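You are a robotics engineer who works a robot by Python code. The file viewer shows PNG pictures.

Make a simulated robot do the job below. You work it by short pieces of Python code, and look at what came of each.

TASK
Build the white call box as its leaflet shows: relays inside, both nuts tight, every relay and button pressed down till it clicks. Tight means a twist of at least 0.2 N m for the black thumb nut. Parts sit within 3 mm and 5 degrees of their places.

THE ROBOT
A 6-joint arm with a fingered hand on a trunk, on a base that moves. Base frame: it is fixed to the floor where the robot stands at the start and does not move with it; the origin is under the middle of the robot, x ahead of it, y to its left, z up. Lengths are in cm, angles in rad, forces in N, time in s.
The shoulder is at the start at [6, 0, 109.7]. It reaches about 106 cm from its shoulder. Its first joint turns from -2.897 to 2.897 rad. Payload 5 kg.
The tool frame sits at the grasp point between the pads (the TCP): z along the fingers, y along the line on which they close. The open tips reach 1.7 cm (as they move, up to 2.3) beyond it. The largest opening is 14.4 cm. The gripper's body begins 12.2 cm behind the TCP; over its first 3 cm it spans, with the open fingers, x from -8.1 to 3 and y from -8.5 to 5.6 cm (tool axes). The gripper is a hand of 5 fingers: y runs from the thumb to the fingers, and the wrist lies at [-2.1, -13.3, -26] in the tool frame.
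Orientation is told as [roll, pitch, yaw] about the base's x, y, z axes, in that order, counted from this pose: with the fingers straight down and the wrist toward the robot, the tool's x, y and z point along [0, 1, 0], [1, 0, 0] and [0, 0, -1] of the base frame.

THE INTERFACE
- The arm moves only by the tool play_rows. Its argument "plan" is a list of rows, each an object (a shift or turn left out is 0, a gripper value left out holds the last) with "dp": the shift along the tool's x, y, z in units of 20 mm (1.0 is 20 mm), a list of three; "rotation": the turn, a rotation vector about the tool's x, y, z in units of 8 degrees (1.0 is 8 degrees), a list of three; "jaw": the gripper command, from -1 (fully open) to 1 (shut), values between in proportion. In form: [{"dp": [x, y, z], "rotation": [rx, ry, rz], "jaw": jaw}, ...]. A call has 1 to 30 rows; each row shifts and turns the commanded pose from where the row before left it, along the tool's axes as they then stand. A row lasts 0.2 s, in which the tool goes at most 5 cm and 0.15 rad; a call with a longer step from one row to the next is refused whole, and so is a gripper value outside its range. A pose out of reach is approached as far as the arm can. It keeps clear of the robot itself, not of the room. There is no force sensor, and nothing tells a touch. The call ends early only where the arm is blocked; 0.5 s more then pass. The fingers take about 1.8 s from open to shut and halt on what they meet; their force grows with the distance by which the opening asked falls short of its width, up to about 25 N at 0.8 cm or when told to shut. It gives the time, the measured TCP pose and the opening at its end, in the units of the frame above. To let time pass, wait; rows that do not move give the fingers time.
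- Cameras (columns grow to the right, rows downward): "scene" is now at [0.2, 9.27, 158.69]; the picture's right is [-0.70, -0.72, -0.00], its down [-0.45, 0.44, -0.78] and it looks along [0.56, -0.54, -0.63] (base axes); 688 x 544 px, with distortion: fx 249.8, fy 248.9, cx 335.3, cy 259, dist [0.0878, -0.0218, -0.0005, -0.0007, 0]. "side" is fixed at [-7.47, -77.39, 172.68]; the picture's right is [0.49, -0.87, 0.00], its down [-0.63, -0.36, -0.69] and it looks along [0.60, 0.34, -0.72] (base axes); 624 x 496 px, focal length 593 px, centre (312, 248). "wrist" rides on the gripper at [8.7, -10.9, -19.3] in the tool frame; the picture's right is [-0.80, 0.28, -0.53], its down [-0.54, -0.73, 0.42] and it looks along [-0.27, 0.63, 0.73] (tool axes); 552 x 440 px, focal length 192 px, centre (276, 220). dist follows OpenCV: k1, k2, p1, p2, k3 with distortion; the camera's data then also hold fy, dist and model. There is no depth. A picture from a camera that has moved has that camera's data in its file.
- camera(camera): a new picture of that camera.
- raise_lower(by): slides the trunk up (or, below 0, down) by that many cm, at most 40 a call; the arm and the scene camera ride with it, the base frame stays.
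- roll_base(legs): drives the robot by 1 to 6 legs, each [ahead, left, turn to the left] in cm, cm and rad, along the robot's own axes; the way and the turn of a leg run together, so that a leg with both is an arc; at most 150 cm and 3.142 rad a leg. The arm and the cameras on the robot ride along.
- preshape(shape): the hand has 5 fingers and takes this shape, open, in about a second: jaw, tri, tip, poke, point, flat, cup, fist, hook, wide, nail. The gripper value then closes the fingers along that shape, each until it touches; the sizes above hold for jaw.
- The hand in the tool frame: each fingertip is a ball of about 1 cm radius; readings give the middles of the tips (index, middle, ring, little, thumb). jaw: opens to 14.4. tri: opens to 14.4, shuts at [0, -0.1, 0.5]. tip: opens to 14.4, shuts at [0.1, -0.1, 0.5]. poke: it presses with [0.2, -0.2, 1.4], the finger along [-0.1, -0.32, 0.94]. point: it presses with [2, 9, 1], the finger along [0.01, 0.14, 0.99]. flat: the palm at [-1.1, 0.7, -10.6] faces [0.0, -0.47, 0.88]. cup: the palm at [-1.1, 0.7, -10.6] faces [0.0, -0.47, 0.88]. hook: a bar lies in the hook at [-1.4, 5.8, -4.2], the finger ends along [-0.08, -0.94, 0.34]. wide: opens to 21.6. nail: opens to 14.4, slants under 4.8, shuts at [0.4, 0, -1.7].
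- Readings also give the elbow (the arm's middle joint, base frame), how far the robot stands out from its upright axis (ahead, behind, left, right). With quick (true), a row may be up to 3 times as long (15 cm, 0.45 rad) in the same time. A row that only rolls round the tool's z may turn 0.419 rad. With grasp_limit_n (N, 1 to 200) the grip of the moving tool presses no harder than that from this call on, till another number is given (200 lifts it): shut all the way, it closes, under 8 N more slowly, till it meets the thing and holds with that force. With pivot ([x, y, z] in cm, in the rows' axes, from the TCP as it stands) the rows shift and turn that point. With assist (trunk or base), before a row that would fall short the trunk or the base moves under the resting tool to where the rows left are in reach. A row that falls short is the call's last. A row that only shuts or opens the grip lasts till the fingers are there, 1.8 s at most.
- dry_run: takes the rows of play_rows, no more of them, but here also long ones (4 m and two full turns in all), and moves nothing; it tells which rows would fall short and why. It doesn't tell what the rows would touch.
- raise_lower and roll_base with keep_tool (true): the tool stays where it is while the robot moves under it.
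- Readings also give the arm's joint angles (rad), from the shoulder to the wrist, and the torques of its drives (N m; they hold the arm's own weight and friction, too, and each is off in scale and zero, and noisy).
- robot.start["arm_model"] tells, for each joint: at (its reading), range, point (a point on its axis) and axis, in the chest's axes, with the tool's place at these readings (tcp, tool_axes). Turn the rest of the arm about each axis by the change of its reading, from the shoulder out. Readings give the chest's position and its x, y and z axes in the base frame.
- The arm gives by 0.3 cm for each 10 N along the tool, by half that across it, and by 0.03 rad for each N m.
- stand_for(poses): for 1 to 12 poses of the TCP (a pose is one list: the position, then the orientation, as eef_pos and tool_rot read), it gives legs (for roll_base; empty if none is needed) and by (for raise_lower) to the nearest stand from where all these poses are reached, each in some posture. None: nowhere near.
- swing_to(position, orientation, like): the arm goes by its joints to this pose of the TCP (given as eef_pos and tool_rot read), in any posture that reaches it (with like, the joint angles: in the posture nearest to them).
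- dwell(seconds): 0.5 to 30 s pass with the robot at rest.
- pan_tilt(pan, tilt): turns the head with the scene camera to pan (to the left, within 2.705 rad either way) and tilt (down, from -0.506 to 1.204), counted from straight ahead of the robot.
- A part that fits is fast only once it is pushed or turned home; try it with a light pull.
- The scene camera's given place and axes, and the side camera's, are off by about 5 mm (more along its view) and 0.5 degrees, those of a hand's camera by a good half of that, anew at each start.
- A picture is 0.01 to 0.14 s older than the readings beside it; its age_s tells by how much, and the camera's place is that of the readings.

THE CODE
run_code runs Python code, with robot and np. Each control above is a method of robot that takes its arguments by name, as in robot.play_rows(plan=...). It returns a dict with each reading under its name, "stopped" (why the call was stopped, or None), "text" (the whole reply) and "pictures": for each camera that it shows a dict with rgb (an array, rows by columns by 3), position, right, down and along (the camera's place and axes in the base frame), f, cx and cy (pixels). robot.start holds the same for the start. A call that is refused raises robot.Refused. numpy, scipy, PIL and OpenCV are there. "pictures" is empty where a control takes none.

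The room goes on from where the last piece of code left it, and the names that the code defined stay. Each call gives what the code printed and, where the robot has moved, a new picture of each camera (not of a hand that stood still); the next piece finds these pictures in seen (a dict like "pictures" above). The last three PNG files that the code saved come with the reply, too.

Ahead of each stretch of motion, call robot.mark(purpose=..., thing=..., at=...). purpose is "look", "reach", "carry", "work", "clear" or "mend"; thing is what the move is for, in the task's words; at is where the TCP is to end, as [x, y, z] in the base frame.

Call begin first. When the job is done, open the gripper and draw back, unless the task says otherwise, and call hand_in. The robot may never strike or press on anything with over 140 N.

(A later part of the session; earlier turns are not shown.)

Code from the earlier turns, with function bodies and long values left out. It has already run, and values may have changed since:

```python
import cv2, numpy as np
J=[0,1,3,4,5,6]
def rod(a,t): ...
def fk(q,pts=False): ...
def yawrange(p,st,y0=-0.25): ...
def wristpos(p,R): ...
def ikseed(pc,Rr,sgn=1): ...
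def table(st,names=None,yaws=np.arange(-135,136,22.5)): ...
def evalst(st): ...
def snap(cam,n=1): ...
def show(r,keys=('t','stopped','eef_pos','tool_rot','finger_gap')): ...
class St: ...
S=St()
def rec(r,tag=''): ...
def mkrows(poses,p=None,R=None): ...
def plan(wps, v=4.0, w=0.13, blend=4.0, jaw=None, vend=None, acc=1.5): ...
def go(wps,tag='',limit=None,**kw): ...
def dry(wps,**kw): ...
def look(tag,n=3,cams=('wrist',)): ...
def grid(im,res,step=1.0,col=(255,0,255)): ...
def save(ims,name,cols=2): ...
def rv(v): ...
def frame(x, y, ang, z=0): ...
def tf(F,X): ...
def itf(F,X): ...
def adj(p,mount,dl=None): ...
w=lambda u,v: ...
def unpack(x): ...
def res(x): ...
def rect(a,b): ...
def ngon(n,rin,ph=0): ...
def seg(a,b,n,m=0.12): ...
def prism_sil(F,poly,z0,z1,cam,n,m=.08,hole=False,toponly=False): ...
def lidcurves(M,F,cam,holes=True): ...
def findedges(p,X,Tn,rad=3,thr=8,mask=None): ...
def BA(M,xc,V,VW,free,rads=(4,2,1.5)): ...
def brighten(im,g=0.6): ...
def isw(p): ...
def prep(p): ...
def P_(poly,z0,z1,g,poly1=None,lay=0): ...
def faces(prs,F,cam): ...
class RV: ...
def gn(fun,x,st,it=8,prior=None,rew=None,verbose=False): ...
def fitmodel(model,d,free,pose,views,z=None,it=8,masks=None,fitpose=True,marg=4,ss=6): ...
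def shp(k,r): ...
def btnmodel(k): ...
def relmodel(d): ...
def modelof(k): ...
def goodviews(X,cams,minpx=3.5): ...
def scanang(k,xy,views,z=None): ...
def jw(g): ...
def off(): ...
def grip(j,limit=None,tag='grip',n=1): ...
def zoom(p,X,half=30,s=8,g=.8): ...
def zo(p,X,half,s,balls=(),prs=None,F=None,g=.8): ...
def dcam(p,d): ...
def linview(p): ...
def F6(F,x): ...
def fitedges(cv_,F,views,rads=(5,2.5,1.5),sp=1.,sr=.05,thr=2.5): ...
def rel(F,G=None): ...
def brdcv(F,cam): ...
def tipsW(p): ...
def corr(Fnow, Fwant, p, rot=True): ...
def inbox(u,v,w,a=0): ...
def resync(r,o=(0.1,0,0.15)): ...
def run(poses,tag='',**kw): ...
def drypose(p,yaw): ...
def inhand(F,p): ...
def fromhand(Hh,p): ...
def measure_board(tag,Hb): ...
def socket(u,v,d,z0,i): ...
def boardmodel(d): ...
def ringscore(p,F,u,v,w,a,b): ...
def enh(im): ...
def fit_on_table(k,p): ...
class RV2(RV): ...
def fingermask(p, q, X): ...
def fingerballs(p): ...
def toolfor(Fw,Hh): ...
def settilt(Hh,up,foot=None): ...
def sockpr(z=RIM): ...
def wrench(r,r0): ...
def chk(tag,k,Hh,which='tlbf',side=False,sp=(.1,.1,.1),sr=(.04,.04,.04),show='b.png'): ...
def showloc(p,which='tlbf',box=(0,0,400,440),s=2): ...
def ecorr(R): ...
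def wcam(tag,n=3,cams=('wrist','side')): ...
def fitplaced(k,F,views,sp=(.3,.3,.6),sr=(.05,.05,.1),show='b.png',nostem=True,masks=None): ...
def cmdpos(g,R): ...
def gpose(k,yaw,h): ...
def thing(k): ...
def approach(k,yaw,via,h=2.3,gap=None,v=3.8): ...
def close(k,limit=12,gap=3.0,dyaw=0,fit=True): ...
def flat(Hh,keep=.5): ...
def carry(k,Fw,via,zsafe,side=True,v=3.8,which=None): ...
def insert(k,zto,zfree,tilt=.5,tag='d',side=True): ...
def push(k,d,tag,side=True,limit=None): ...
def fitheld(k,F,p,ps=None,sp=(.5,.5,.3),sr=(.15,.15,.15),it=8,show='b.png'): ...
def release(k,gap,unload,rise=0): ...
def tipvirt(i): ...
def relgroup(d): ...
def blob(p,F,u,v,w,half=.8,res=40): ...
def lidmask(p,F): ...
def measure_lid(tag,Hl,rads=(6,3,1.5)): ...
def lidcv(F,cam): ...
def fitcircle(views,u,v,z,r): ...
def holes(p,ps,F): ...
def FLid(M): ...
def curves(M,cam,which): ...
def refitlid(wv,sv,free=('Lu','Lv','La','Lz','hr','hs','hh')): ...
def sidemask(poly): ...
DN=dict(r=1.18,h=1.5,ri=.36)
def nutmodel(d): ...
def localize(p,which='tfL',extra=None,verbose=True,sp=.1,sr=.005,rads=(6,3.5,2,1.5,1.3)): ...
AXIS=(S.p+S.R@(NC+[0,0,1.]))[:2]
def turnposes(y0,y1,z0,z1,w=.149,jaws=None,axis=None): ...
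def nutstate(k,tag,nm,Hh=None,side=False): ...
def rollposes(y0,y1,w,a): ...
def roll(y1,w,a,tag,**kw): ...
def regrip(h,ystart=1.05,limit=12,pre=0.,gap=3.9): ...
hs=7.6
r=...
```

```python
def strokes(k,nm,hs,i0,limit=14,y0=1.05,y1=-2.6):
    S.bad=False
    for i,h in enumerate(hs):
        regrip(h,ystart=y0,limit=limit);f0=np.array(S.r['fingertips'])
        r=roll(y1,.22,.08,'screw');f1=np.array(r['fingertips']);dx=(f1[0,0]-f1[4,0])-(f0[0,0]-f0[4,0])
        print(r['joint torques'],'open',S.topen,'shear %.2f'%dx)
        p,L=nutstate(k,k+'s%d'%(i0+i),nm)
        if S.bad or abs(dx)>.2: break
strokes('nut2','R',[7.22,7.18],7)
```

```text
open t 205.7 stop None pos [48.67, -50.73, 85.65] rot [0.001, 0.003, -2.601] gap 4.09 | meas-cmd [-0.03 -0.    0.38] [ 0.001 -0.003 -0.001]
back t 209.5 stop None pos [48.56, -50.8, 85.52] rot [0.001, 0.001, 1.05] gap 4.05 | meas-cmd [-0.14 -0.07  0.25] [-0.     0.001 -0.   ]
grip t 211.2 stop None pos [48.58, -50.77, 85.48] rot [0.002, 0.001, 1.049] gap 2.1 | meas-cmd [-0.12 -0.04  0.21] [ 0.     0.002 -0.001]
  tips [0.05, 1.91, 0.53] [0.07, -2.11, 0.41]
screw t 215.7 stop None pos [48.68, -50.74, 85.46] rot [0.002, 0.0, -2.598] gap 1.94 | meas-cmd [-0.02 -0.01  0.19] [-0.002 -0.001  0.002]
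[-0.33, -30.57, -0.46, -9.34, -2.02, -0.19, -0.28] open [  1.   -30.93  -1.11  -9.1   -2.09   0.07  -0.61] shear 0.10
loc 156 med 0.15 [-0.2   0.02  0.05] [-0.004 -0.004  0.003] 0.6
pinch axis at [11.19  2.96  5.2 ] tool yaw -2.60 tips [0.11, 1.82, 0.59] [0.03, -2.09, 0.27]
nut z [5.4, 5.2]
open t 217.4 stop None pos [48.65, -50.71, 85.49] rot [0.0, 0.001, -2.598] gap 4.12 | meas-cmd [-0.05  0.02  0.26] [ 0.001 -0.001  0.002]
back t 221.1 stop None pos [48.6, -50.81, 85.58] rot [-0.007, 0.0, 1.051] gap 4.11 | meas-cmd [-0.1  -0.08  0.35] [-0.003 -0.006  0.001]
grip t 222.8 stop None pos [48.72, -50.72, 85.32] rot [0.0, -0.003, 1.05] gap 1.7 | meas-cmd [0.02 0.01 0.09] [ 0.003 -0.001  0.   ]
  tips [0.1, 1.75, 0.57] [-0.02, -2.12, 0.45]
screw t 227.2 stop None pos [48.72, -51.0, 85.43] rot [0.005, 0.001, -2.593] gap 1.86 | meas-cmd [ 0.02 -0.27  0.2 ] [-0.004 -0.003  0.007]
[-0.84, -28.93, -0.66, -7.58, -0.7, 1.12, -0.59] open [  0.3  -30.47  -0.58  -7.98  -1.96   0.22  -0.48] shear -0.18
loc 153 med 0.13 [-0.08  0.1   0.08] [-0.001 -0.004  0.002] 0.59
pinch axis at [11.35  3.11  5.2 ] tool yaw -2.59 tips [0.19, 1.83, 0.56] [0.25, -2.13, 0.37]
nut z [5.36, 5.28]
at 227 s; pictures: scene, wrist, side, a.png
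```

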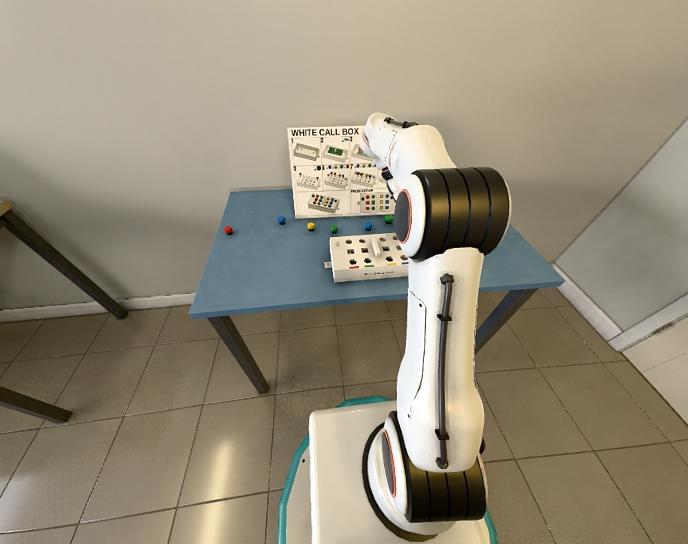

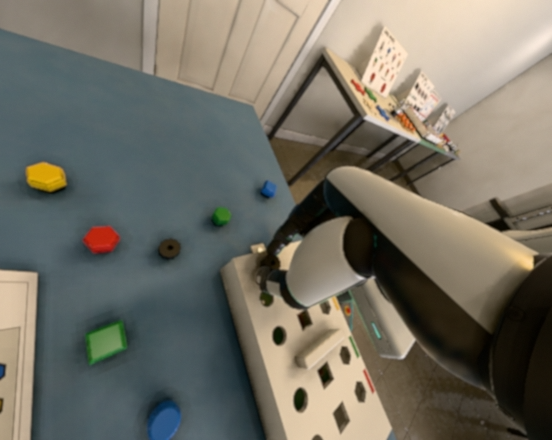

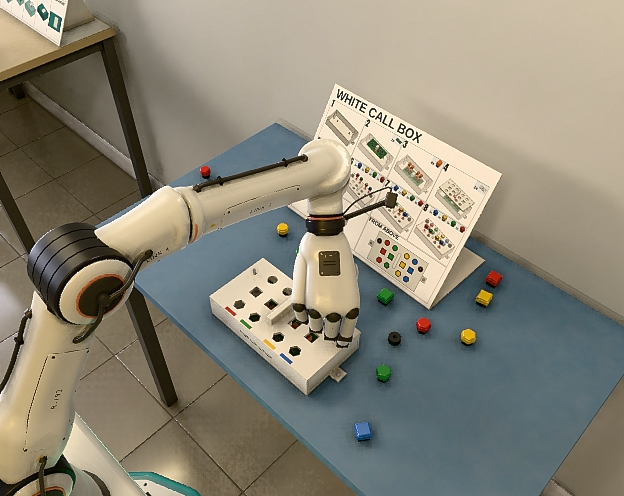

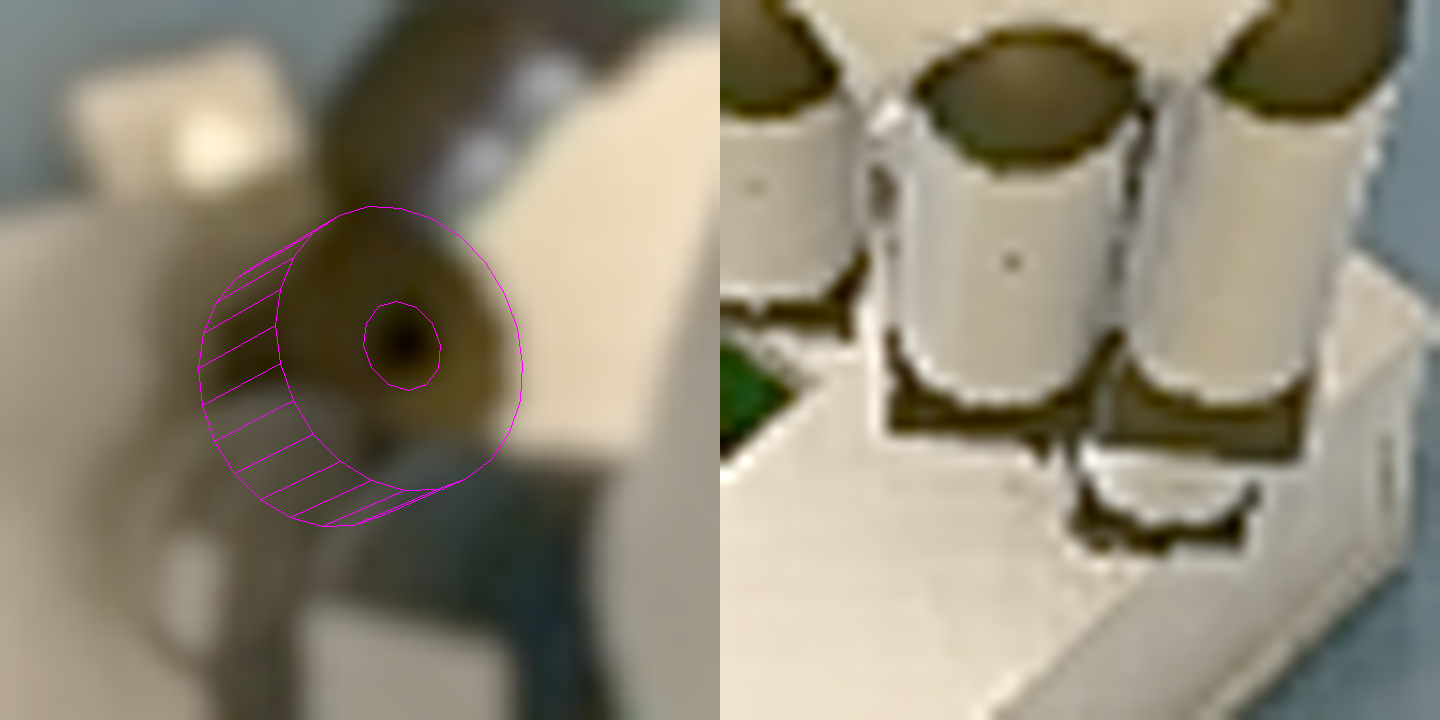

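```python
T=[]
for i in range(6):
    r=robot.camera(camera='wrist');T.append(r['joint torques']);print(r['t'],r['joint torques'],r['tool_rot'],r['eef_pos'],r['fingertips'][0],r['fingertips'][4])
def w6(r,t1,t0):
    q=np.array(r['joint angles']);pc,R,P,A=fk(q,True);Rch=np.array(r['chest axes']).T
    Jv=np.cross(A,pc-P)/100;Jf=np.hstack([Jv,A]);dt=(np.array(t1)-np.array(t0))[J]
    print((Rch@A.T).T.round(2));print(Jv.round(2))
    w=1/np.array([.8,.8,.5,.3,.2,.12]);pri=np.diag(1/np.array([10,10,10,.1,.1,.4]))
    x=np.linalg.lstsq(np.vstack([Jf*w[:,None],pri]),np.r_[-dt*w,np.zeros(6)],rcond=None)[0]
    return (Rch@x[:3]).round(1),(Rch@x[3:]).round(2)
print(w6(r,np.mean(T,0),[0.4,-30.6,-0.9,-8.6,-2.05,0.14,-0.52]))
```

```text
Traceback (most recent call last):
  File "code86", line 3, in <module>
    r=robot.camera(camera='wrist');T.append(r['joint torques']);print(r['t'],r['joint torques'],r['tool_rot'],r['eef_pos'],r['fingertips'][0],r['fingertips'][4])
                                            ~^^^^^^^^^^^^^^^^^
KeyError: 'joint torques'
at 227 s; pictures: none, as the robot has not moved
```

```python
print([k for k in r.keys()])
def w6(r,t0,pr=False):
    q=np.array(r['joint angles']);pc,R,P,A=fk(q,True);Rch=np.array(r['chest axes']).T
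    Jv=np.cross(A,pc-P)/100;Jf=np.hstack([Jv,A]);dt=(np.array(r['joint torques'])-np.array(t0))[J]
    if pr: print((Rch@A.T).T.round(2));print((Rch@Jv.T).T.round(2));print(dt)
    w=1/np.array([.8,.8,.5,.3,.2,.12]);pri=np.diag(1/np.array([10,10,10,.1,.1,.4]))
    Am=np.vstack([Jf*w[:,None],pri]);x=np.linalg.lstsq(Am,np.r_[-dt*w,np.zeros(6)],rcond=None)[0]
    return (Rch@x[:3]).round(1),(Rch@x[3:]).round(2),np.sqrt(np.diag(np.linalg.inv(Am.T@Am)))[5].round(2)
T0=[0.4,-30.6,-0.9,-8.6,-2.05,0.14,-0.52]
print(w6(S.r,T0,True))
```

```text
['stopped', 'text', 'taken', 'pictures']
[[-0.   -0.   -1.  ]
 [ 0.31  0.95 -0.  ]
 [ 0.31  0.95 -0.  ]
 [ 0.92 -0.3  -0.25]
 [ 0.35  0.17 -0.92]
 [-0.51 -0.32 -0.8 ]]
[[-0.28 -0.46  0.  ]
 [-0.02  0.01 -0.53]
 [-0.31  0.1  -0.34]
 [ 0.06  0.26 -0.11]
 [-0.13  0.19 -0.01]
 [ 0.01 -0.05  0.01]]
[-1.24  1.67  1.02  1.35  0.98 -0.07]
(array([ 0.1, -3.7,  2.5]), array([-0.01,  0.  ,  0.21]), np.float64(0.13))
at 227 s; pictures: none, as the robot has not moved
```

```python
run([(S.p,S.R,1)],'squeeze',grasp_limit_n=25);print(S.r['fingertips'][0],S.r['fingertips'][4],S.r['joint torques'],w6(S.r,T0))
r=roll(-3.0,.1,.05,'tighten');print(r['fingertips'][0],r['fingertips'][4],r['joint torques'],w6(r,T0),r["joints allow a turn about the tool's z of"])
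p,L=nutstate('nut2','n2t','R')
```

```text
squeeze t 227.7 stop None pos [48.6, -51.04, 85.43] rot [0.005, 0.001, -2.592] gap 1.87 | meas-cmd [-0.1  -0.31  0.2 ] [-0.004 -0.003  0.008]
[0.12, 1.71, 0.63] [0.2, -2.04, 0.31] [-1.83, -29.57, -0.24, -7.21, -0.35, 1.45, -0.59] (array([ 0.4, -5.4,  2. ]), array([0.01, 0.01, 0.25]), np.float64(0.13))
tighten t 229.2 stop None pos [48.54, -51.35, 85.38] rot [0.006, 0.0, -2.994] gap 1.58 | meas-cmd [-0.16 -0.62  0.15] [-0.006 -0.001  0.006]
[0.55, 1.41, 0.48] [1.04, -1.4, 0.09] [-4.49, -33.12, -1.0, -7.42, 1.45, 2.61, -1.04] (array([  0.3, -12.1,  -2.4]), array([-0.02,  0.03,  0.03]), np.float64(0.14)) [0.349, -2.269]
loc 147 med 0.11 [-0.07  0.06 -0.05] [-0.001 -0.005 -0.001] 0.58
pinch axis at [11.74  3.08  5.18] tool yaw -2.99 tips [0.55, 1.41, 0.48] [1.04, -1.4, 0.09]
nut z [4.78]
at 229 s; pictures: scene, wrist, side, a.png
```

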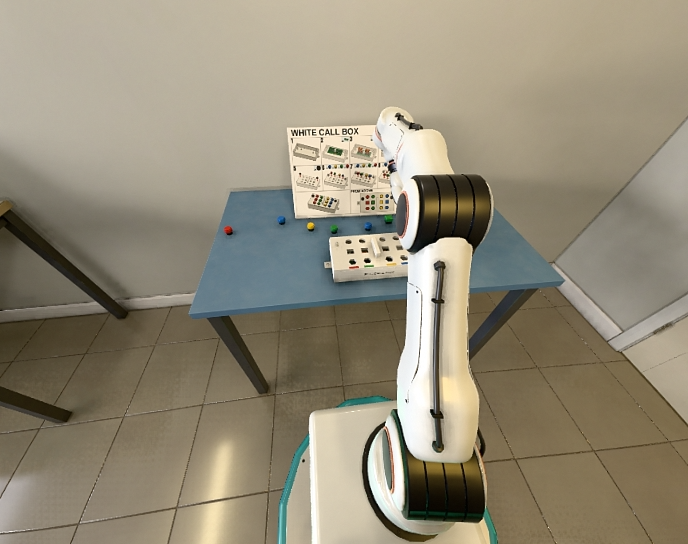

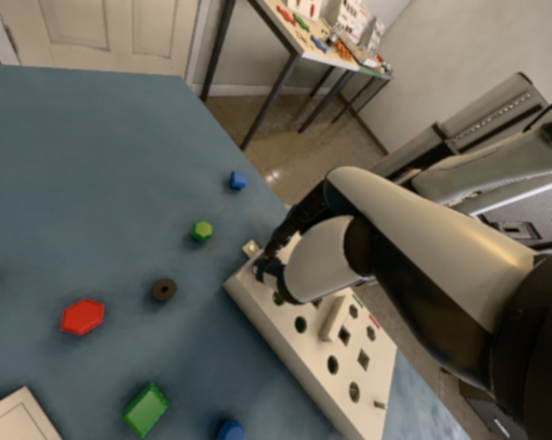

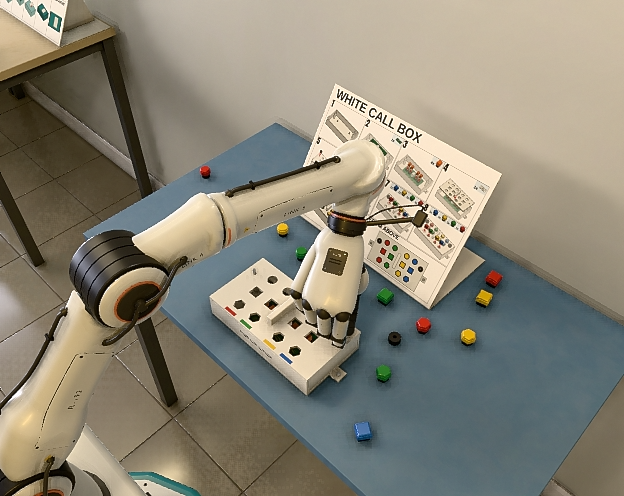

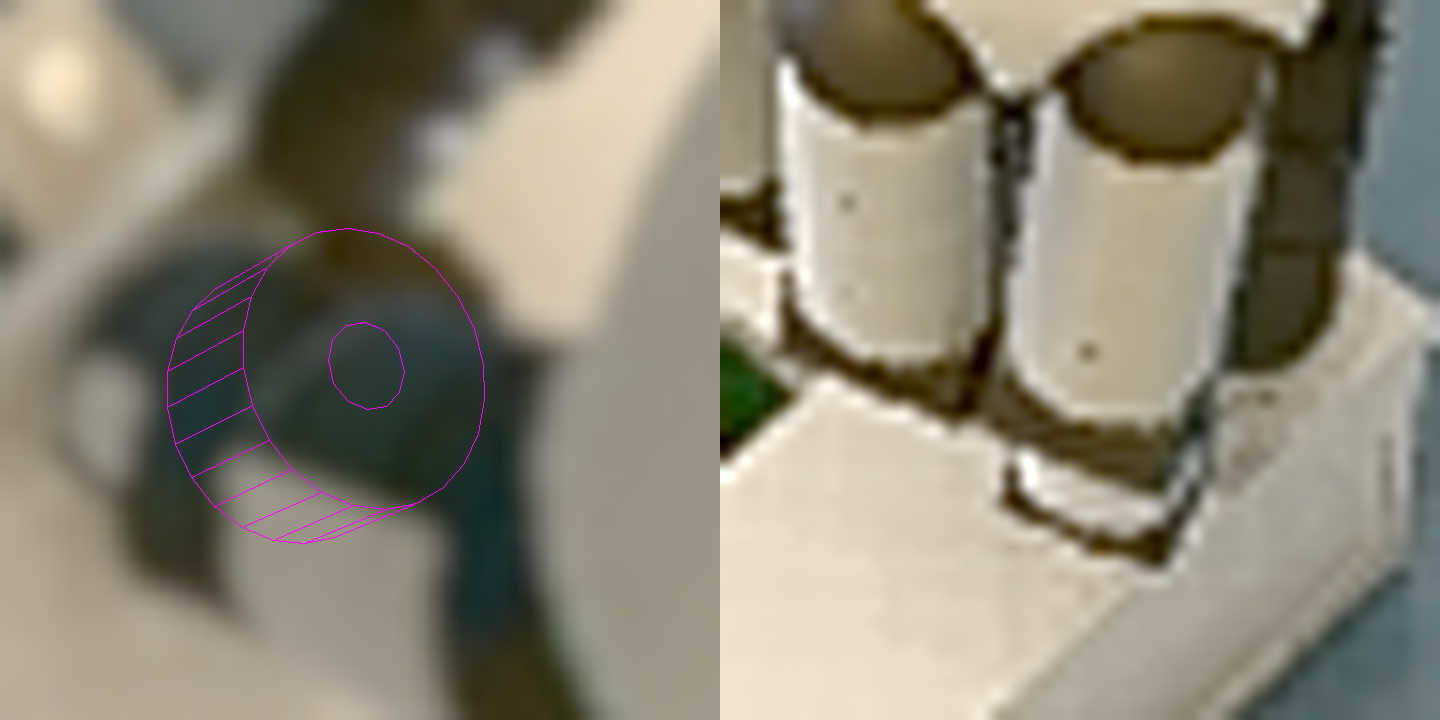

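```python
def rd(r): print('   tips',r['fingertips'][0],r['fingertips'][4],'lag %.3f'%((r['tool_rot'][2]-S.yaw+np.pi)%(2*np.pi)-np.pi),r['joint torques'])
regrip(7.22,ystart=-2.0,limit=25,gap=4.2);T1=list(S.r['joint torques']);rd(S.r)
r=roll(-2.2,.1,.1,'tighten');rd(r);print(w6(r,T1))
p,L=nutstate('nut2','n2u','R')
```

```text
open t 231.1 stop None pos [48.65, -50.64, 85.58] rot [0.0, 0.002, -2.998] gap 4.5 | meas-cmd [-0.05  0.09  0.31] [ 0.    -0.002  0.002]
back t 232.7 stop None pos [48.63, -50.78, 85.55] rot [0.0, 0.001, -2.006] gap 4.45 | meas-cmd [-0.07 -0.05  0.28] [ 0.001 -0.    -0.006]
grip t 234.6 stop None pos [48.68, -50.68, 85.43] rot [0.001, 0.001, -1.996] gap 1.87 | meas-cmd [-0.02  0.05  0.16] [ 0.    -0.001  0.004]
  tips [0.1, 2.02, 0.65] [-0.04, -2.02, 0.35]
   tips [0.1, 2.02, 0.65] [-0.04, -2.02, 0.35] lag 0.004 [1.02, -26.54, -0.41, -9.26, -2.81, -0.02, -0.57]
tighten t 235.5 stop None pos [48.69, -50.74, 85.37] rot [0.004, -0.003, -2.2] gap 1.82 | meas-cmd [-0.01 -0.01  0.1 ] [-0.005 -0.001  0.   ]
   tips [0.06, 1.98, 0.53] [-0.2, -1.86, 0.39] lag 0.000 [-0.2, -28.67, -0.53, -8.61, -2.18, 0.5, -0.49]
(array([ 0.9, -2.9, -1.6]), array([0.02, 0.03, 0.15]), np.float64(0.13))
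loc 145 med 0.11 [-0.14 -0.05  0.02] [ 0.001 -0.005  0.004] 0.65
pinch axis at [11.13  3.07  5.17] tool yaw -2.20 tips [0.06, 1.98, 0.53] [-0.2, -1.86, 0.39]
nut z [5.37, 5.25]
at 236 s; pictures: scene, wrist, side, a.png
```

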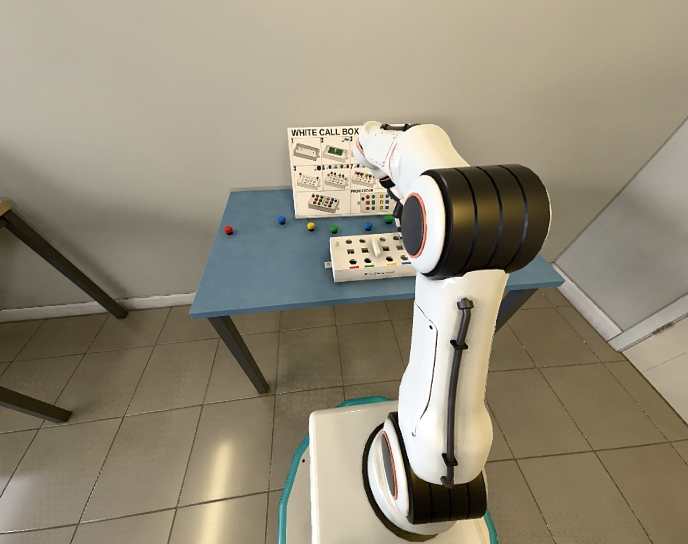

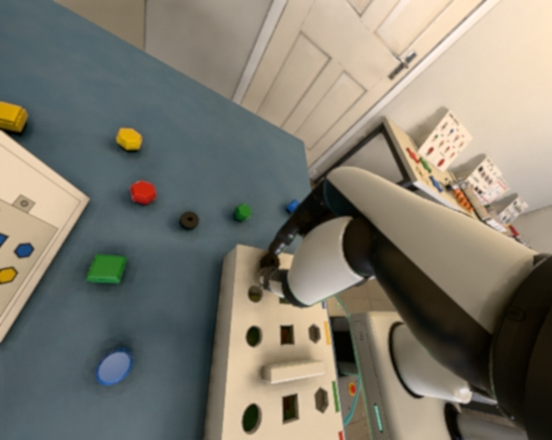

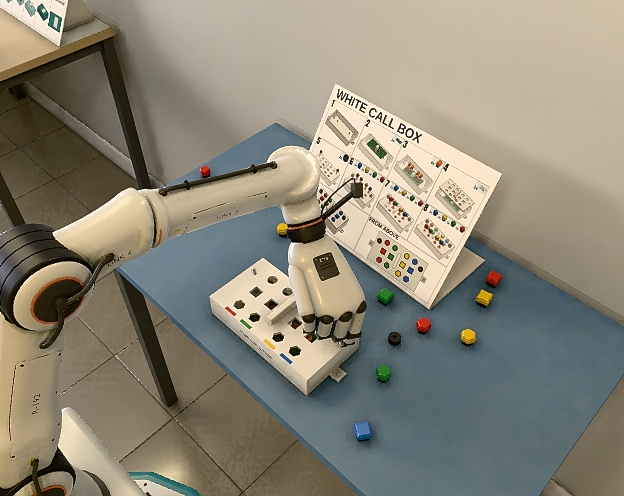

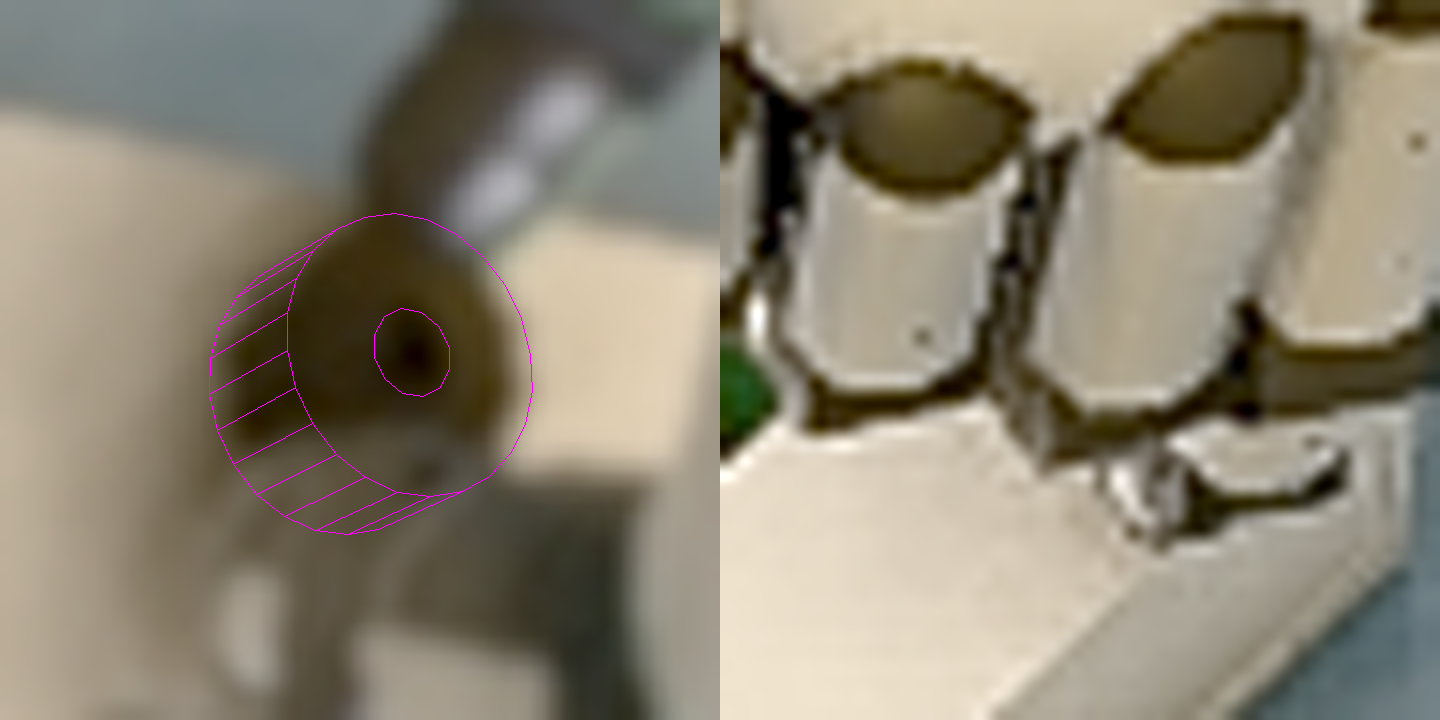

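```python
r=roll(-2.5,.1,.1,'tighten');rd(r);print(w6(r,T0))
f=np.array(r['fingertips'])
if abs(f[0,0]+f[4,0])<.5:
    r=roll(-2.8,.1,.1,'tighten');rd(r);print(w6(r,T0))
p,L=nutstate('nut2','n2v','R')
```

```text
tighten t 236.7 stop None pos [48.74, -50.82, 85.52] rot [0.002, -0.002, -2.492] gap 1.81 | meas-cmd [ 0.04 -0.09  0.25] [-0.003  0.     0.008]
   tips [0.08, 1.91, 0.49] [-0.46, -1.96, 0.36] lag 0.008 [-0.1, -29.73, -0.54, -7.73, -1.7, 1.36, -0.43]
(array([ 2.8, -2.5,  0. ]), array([ 0.02, -0.01,  0.31]), np.float64(0.13))
tighten t 237.8 stop None pos [48.58, -50.42, 85.49] rot [0.002, -0.005, -2.796] gap 1.78 | meas-cmd [-0.12  0.31  0.22] [-0.004  0.004  0.004]
   tips [0.16, 1.9, 0.46] [-0.39, -1.75, 0.36] lag 0.004 [3.21, -31.48, -0.7, -9.73, -3.04, -1.15, 0.08]
(array([-2.6,  5.9, -0. ]), array([-0.  ,  0.02,  0.29]), np.float64(0.13))
loc 157 med 0.14 [-0.01  0.07 -0.01] [-0.004 -0.003 -0.   ] 0.57
pinch axis at [10.81  2.84  5.18] tool yaw -2.79 tips [0.16, 1.9, 0.46] [-0.39, -1.75, 0.36]
nut z [5.38, 5.54]
at 238 s; pictures: scene, wrist, side, a.png
```

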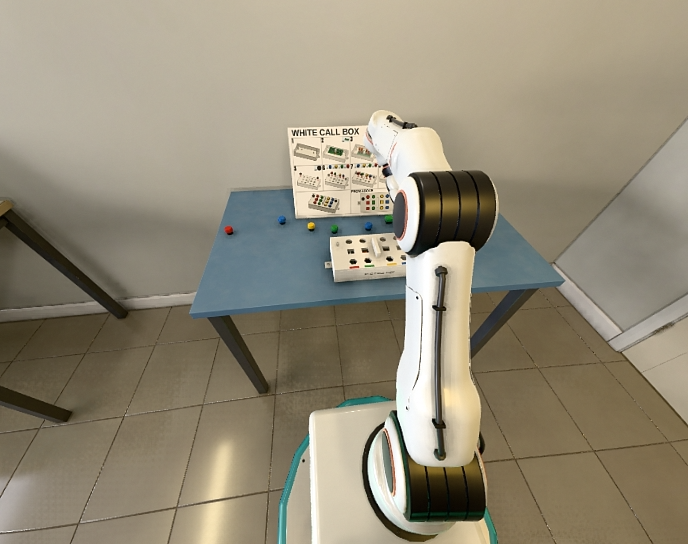

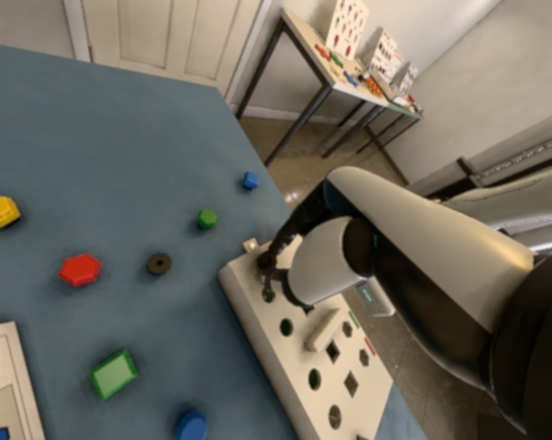

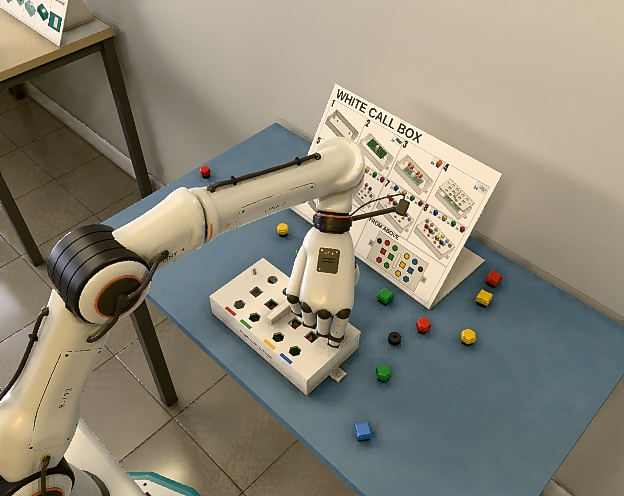

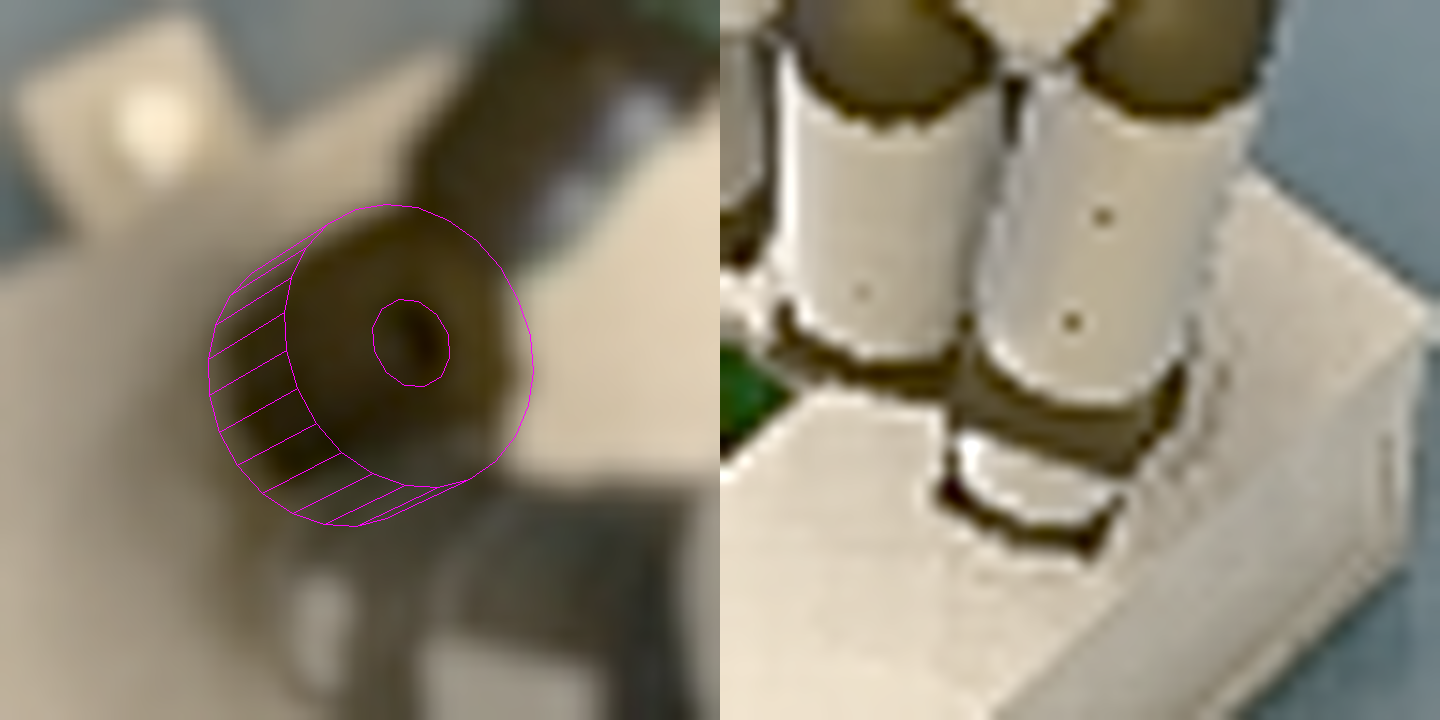

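```python
TL=[S.r['joint torques']];rl=S.r
for i in range(4):
    r=robot.dwell(seconds=.5);TL.append(r['joint torques']);print(r['t'],r['joint torques'],r['tool_rot'],r['eef_pos'],r['fingertips'][0],r['fingertips'][4],r['joint angles'])
```

```text
238.3 [2.94, -32.17, -0.51, -9.27, -3.34, -1.43, 0.18] [0.0, -0.003, -2.796] [48.58, -50.42, 85.49] [0.16, 1.9, 0.46] [-0.39, -1.75, 0.36] [0.089, 0.515, 0.0, 1.276, -1.293, 2.361, 1.559]
238.8 [3.01, -32.55, -0.81, -9.86, -3.44, -1.38, 0.13] [0.0, -0.003, -2.795] [48.58, -50.42, 85.49] [0.16, 1.9, 0.46] [-0.31, -1.76, 0.4] [0.089, 0.515, 0.0, 1.276, -1.293, 2.361, 1.559]
239.3 [3.57, -31.75, -0.73, -9.68, -3.62, -1.46, 0.21] [0.0, -0.005, -2.795] [48.58, -50.39, 85.49] [0.16, 1.9, 0.46] [-0.31, -1.76, 0.4] [0.089, 0.515, 0.0, 1.276, -1.293, 2.361, 1.559]
239.8 [2.92, -31.92, -0.36, -10.62, -3.73, -1.43, 0.18] [0.0, -0.003, -2.795] [48.58, -50.38, 85.49] [0.16, 1.9, 0.46] [-0.31, -1.76, 0.4] [0.089, 0.515, 0.0, 1.276, -1.293, 2.361, 1.559]
at 240 s; pictures: scene, wrist, side
```

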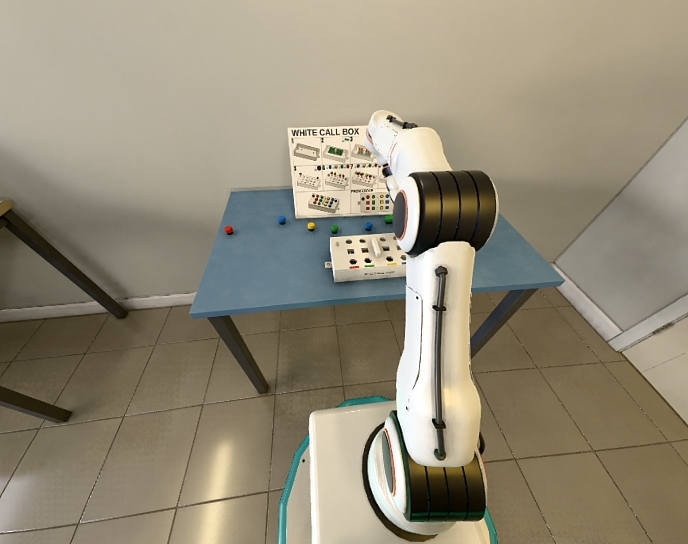

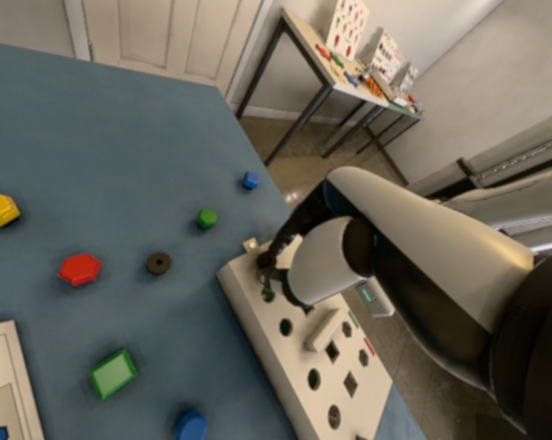

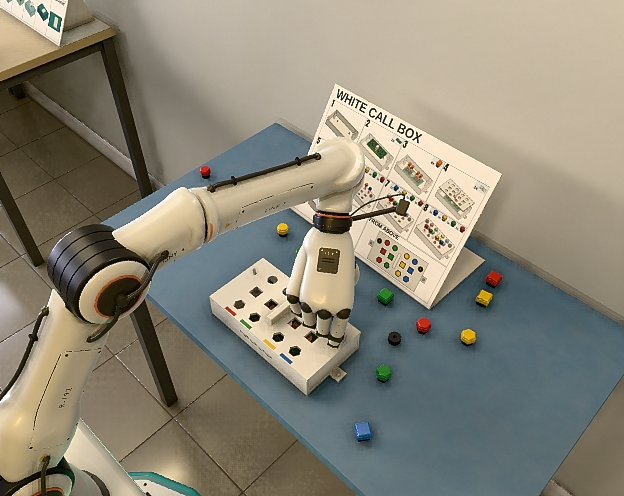

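```python
robot.mark(purpose='clear',thing='black thumb nut',at=list(map(float,S.p)))
r=run([(S.p,S.R,jw(4.2))],'open');TU=[r['joint torques']];rd(r)
for i in range(3):
    r=robot.dwell(seconds=.5);TU.append(r['joint torques']);print(r['t'],r['joint torques'],r['tool_rot'],r['eef_pos'],r['fingertips'][0],r['fingertips'][4],r['joint angles'])
def w6b(r,tl,tu,sd=(.35,.5,.4,.2,.12,.04)):
    q=np.array(r['joint angles']);pc,R,P,A=fk(q,True);Rch=np.array(r['chest axes']).T
    Jv=np.cross(A,pc-P)/100;Jf=np.hstack([Jv,A]);dt=(np.array(tl)-np.array(tu))[J]
    w=1/np.array(sd);pri=np.diag(1/np.array([20,20,20,.08,.08,1.]))
    Am=np.vstack([Jf*w[:,None],pri]);x=np.linalg.lstsq(Am,np.r_[-dt*w,np.zeros(6)],rcond=None)[0]
    return dt.round(2),(Rch@x[:3]).round(1),(Rch@x[3:]).round(2),np.sqrt(np.diag(np.linalg.inv(Am.T@Am)))[5].round(2),(Jf@x+dt).round(2)
print(w6b(rl,np.mean(TL,0),np.mean(TU,0)))
p,L=nutstate('nut2','n2w','R')
```

```text
open t 241.5 stop None pos [48.57, -50.79, 85.56] rot [0.004, -0.002, -2.802] gap 4.42 | meas-cmd [-0.13 -0.06  0.29] [-0.004  0.001 -0.002]
   tips [0.04, 3.29, 0.64] [-0.06, -3.28, 0.32] lag -0.002 [-0.22, -32.44, -1.26, -8.15, -1.71, 0.08, -0.53]
242.0 [-0.68, -31.84, -0.74, -8.57, -1.71, 0.17, -0.43] [0.004, -0.002, -2.802] [48.57, -50.78, 85.56] [-0.06, 3.15, 0.65] [-0.06, -3.28, 0.32] [0.094, 0.518, 0.0, 1.269, -1.295, 2.36, 1.56]
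242.5 [0.3, -31.04, -0.2, -7.98, -1.74, 0.13, -0.49] [0.004, -0.002, -2.802] [48.57, -50.79, 85.56] [-0.06, 3.15, 0.65] [-0.06, -3.28, 0.32] [0.094, 0.518, 0.0, 1.269, -1.295, 2.36, 1.56]
243.0 [-0.06, -31.8, -0.4, -7.95, -1.8, 0.21, -0.48] [0.004, -0.002, -2.802] [48.57, -50.79, 85.56] [-0.06, 3.15, 0.65] [-0.06, -3.28, 0.32] [0.094, 0.518, 0.0, 1.269, -1.295, 2.36, 1.56]
(array([ 3.3 , -0.19, -1.67, -1.69, -1.52,  0.64]), array([-2.5,  7.6, -0.1]), array([-0.02,  0.01,  0.3 ]), np.float64(0.07), array([ 0.15, -0.01, -0.1 ,  0.08, -0.  , -0.  ]))
loc 155 med 0.13 [-0.05  0.11 -0.05] [-0.001 -0.005 -0.   ] 0.58
pinch axis at [11.17  3.03  5.21] tool yaw -2.80 tips [0.04, 3.29, 0.64] [-0.06, -3.28, 0.32]
nut z [5.41, 5.09]
at 243 s; pictures: scene, wrist, side, a.png
```

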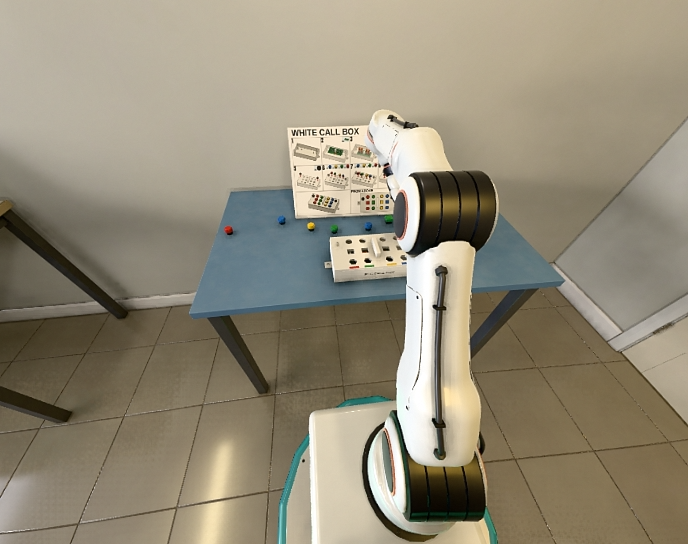

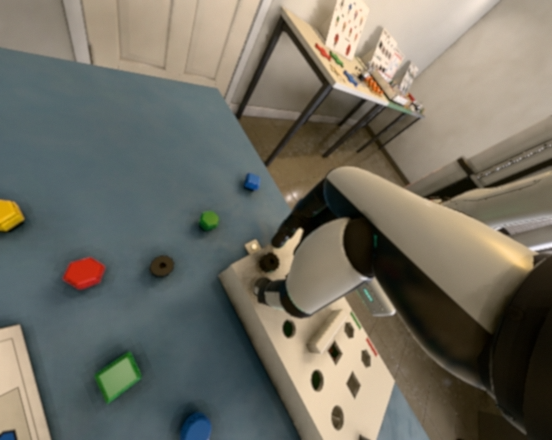

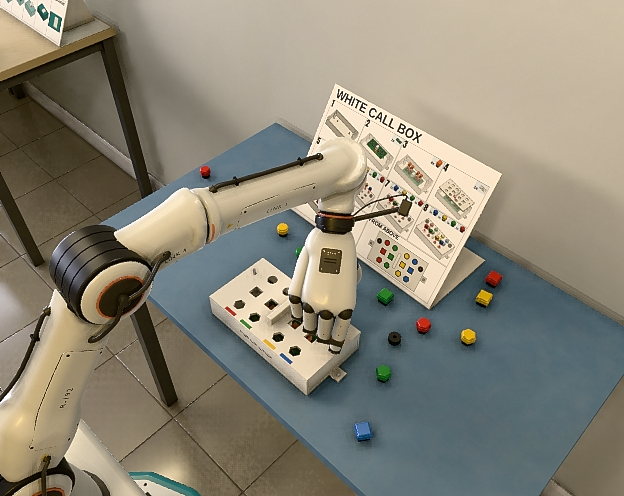

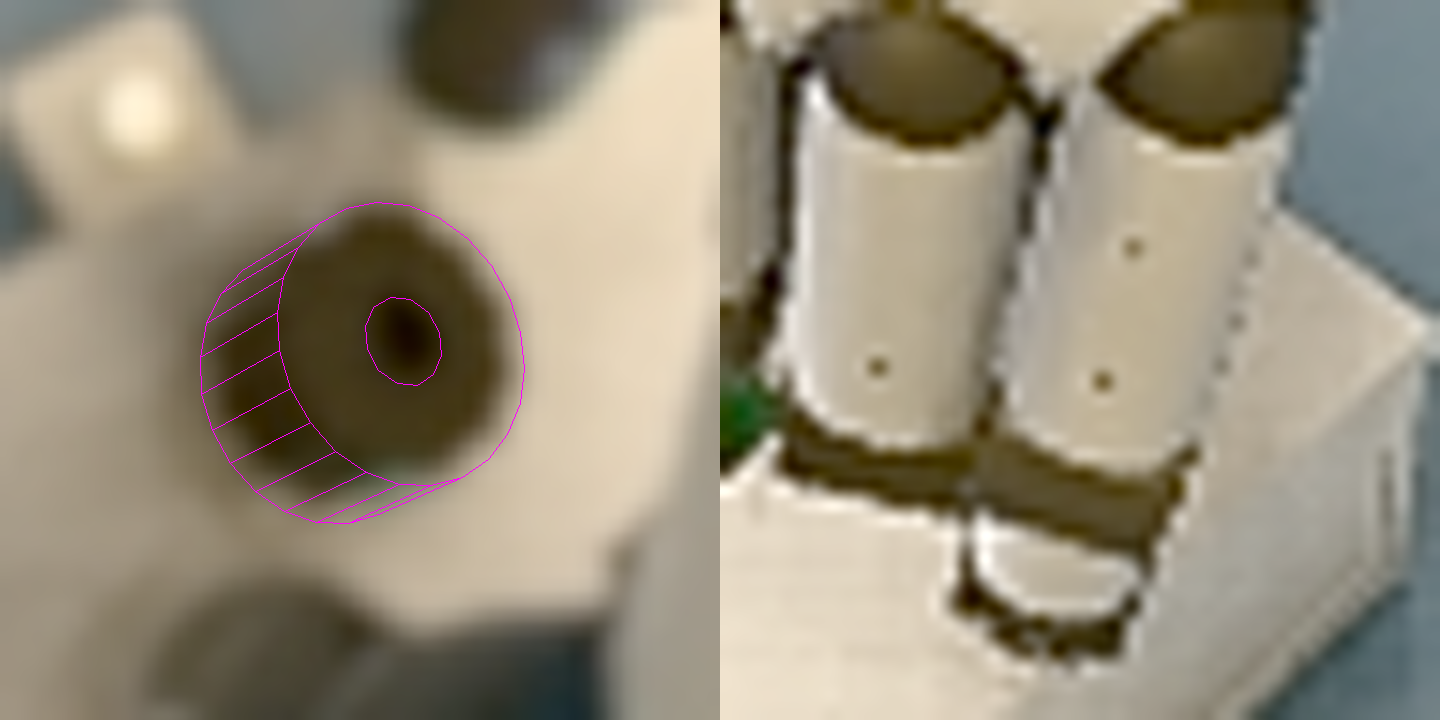

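```python
robot.mark(purpose='work',thing='black thumb nut',at=list(map(float,S.p)))
roll(-1.7,.36,.12,'back');TU=[S.r['joint torques']]
run([(S.p,S.R,1)],'grip',grasp_limit_n=200);rd(S.r)
rl=roll(-2.2,.12,.1,'tighten');rd(rl);TL=[rl['joint torques']]
for i in range(2): r=robot.dwell(seconds=.5);TL.append(r['joint torques']);rd(r)
```

```text
back t 244.7 stop None pos [48.52, -50.74, 85.61] rot [-0.004, 0.001, -1.697] gap 4.39 | meas-cmd [-0.18 -0.01  0.34] [0.002 0.004 0.003]
grip t 246.4 stop None pos [48.54, -50.68, 85.48] rot [-0.001, -0.001, -1.699] gap 2.16 | meas-cmd [-0.16  0.05  0.21] [-0.001  0.001  0.001]
   tips [0.03, 2.02, 0.48] [0.12, -1.99, 0.45] lag 0.001 [-0.49, -24.86, -0.55, -9.53, -2.31, -0.72, -0.34]
tighten t 248.1 stop None pos [48.88, -50.77, 85.48] rot [0.004, -0.002, -2.192] gap 1.95 | meas-cmd [ 0.18 -0.04  0.21] [-0.004 -0.002  0.008]
   tips [0.09, 1.81, 0.57] [-0.76, -1.96, 0.34] lag 0.008 [0.42, -29.01, -0.61, -8.03, -1.66, 1.2, -0.43]
   tips [0.14, 1.79, 0.55] [-0.59, -2.05, 0.31] lag 0.008 [-0.27, -28.99, 0.25, -8.24, -1.69, 0.71, -0.42]
   tips [0.11, 1.93, 0.58] [-0.22, -1.89, 0.38] lag 0.003 [-0.13, -27.69, -0.07, -10.57, -2.74, -0.94, -0.07]
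at 249 s; pictures: scene, wrist, side
```

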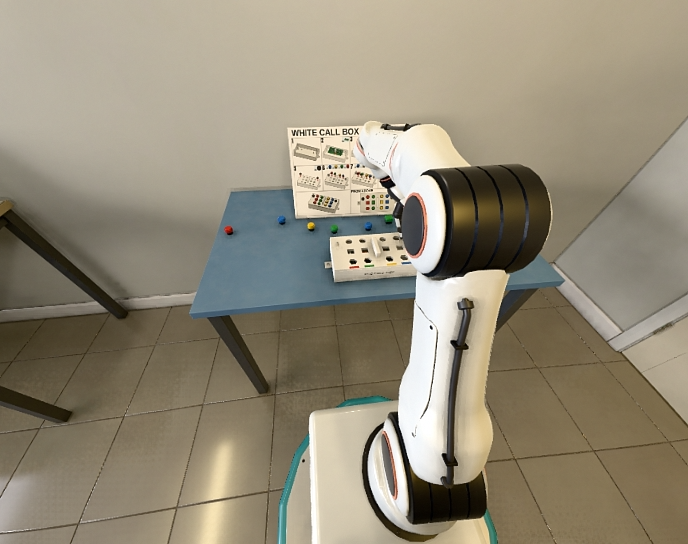

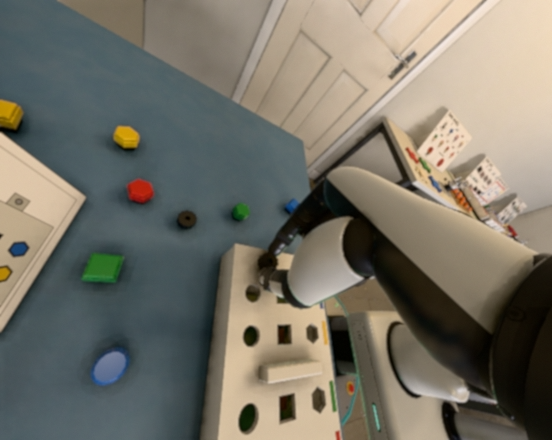

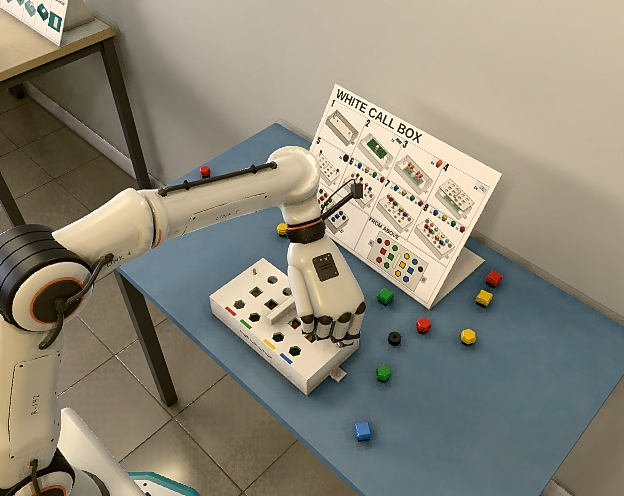

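```python
robot.mark(purpose='clear',thing='black thumb nut',at=list(map(float,S.p)))
r=run([(S.p,S.R,jw(4.0))],'open');TU=[r['joint torques']];rd(r)
r=robot.dwell(seconds=.5);TU.append(r['joint torques']);rd(r)
for t in TL: print(w6b(rl,t,np.mean(TU,0)))
p,L=nutstate('nut2','n2y','R')
```

```text
open t 250.6 stop None pos [48.6, -50.69, 85.66] rot [0.0, -0.002, -2.201] gap 4.31 | meas-cmd [-0.1   0.04  0.39] [-0.002  0.001 -0.001]
   tips [0.14, 3.04, 0.65] [-0.09, -3.18, 0.38] lag -0.001 [0.73, -27.82, -1.1, -8.58, -2.42, 0.01, -0.48]
   tips [0.14, 3.04, 0.65] [-0.09, -3.18, 0.38] lag -0.001 [0.44, -27.76, -0.47, -9.59, -2.34, 0.02, -0.52]
(array([-0.16, -1.22,  1.06,  0.72,  1.18,  0.07]), array([ 3.1, -3.1, -1.6]), array([-0.  ,  0.02,  0.33]), np.float64(0.06), array([ 0.08, -0.48,  0.32,  0.12, -0.05,  0.  ]))
(array([-0.86, -1.2 ,  0.85,  0.69,  0.7 ,  0.08]), array([ 1. , -2.9, -1. ]), array([0.01, 0.02, 0.25]), np.float64(0.06), array([-0.06, -0.69,  0.62,  0.05, -0.07,  0.01]))
(array([-0.72,  0.1 , -1.48, -0.36, -0.96,  0.43]), array([-5.3,  1.8,  0.5]), array([ 0.03, -0.  ,  0.23]), np.float64(0.06), array([-0.3 , -0.02,  0.28, -0.18,  0.01,  0.01]))
loc 145 med 0.12 [-0.14  0.02  0.04] [-0.001 -0.004 -0.   ] 0.62
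pinch axis at [11.12  3.01  5.23] tool yaw -2.20 tips [0.14, 3.04, 0.65] [-0.09, -3.18, 0.38]
nut z [5.35, 5.31]
at 251 s; pictures: scene, wrist, side, a.png
```

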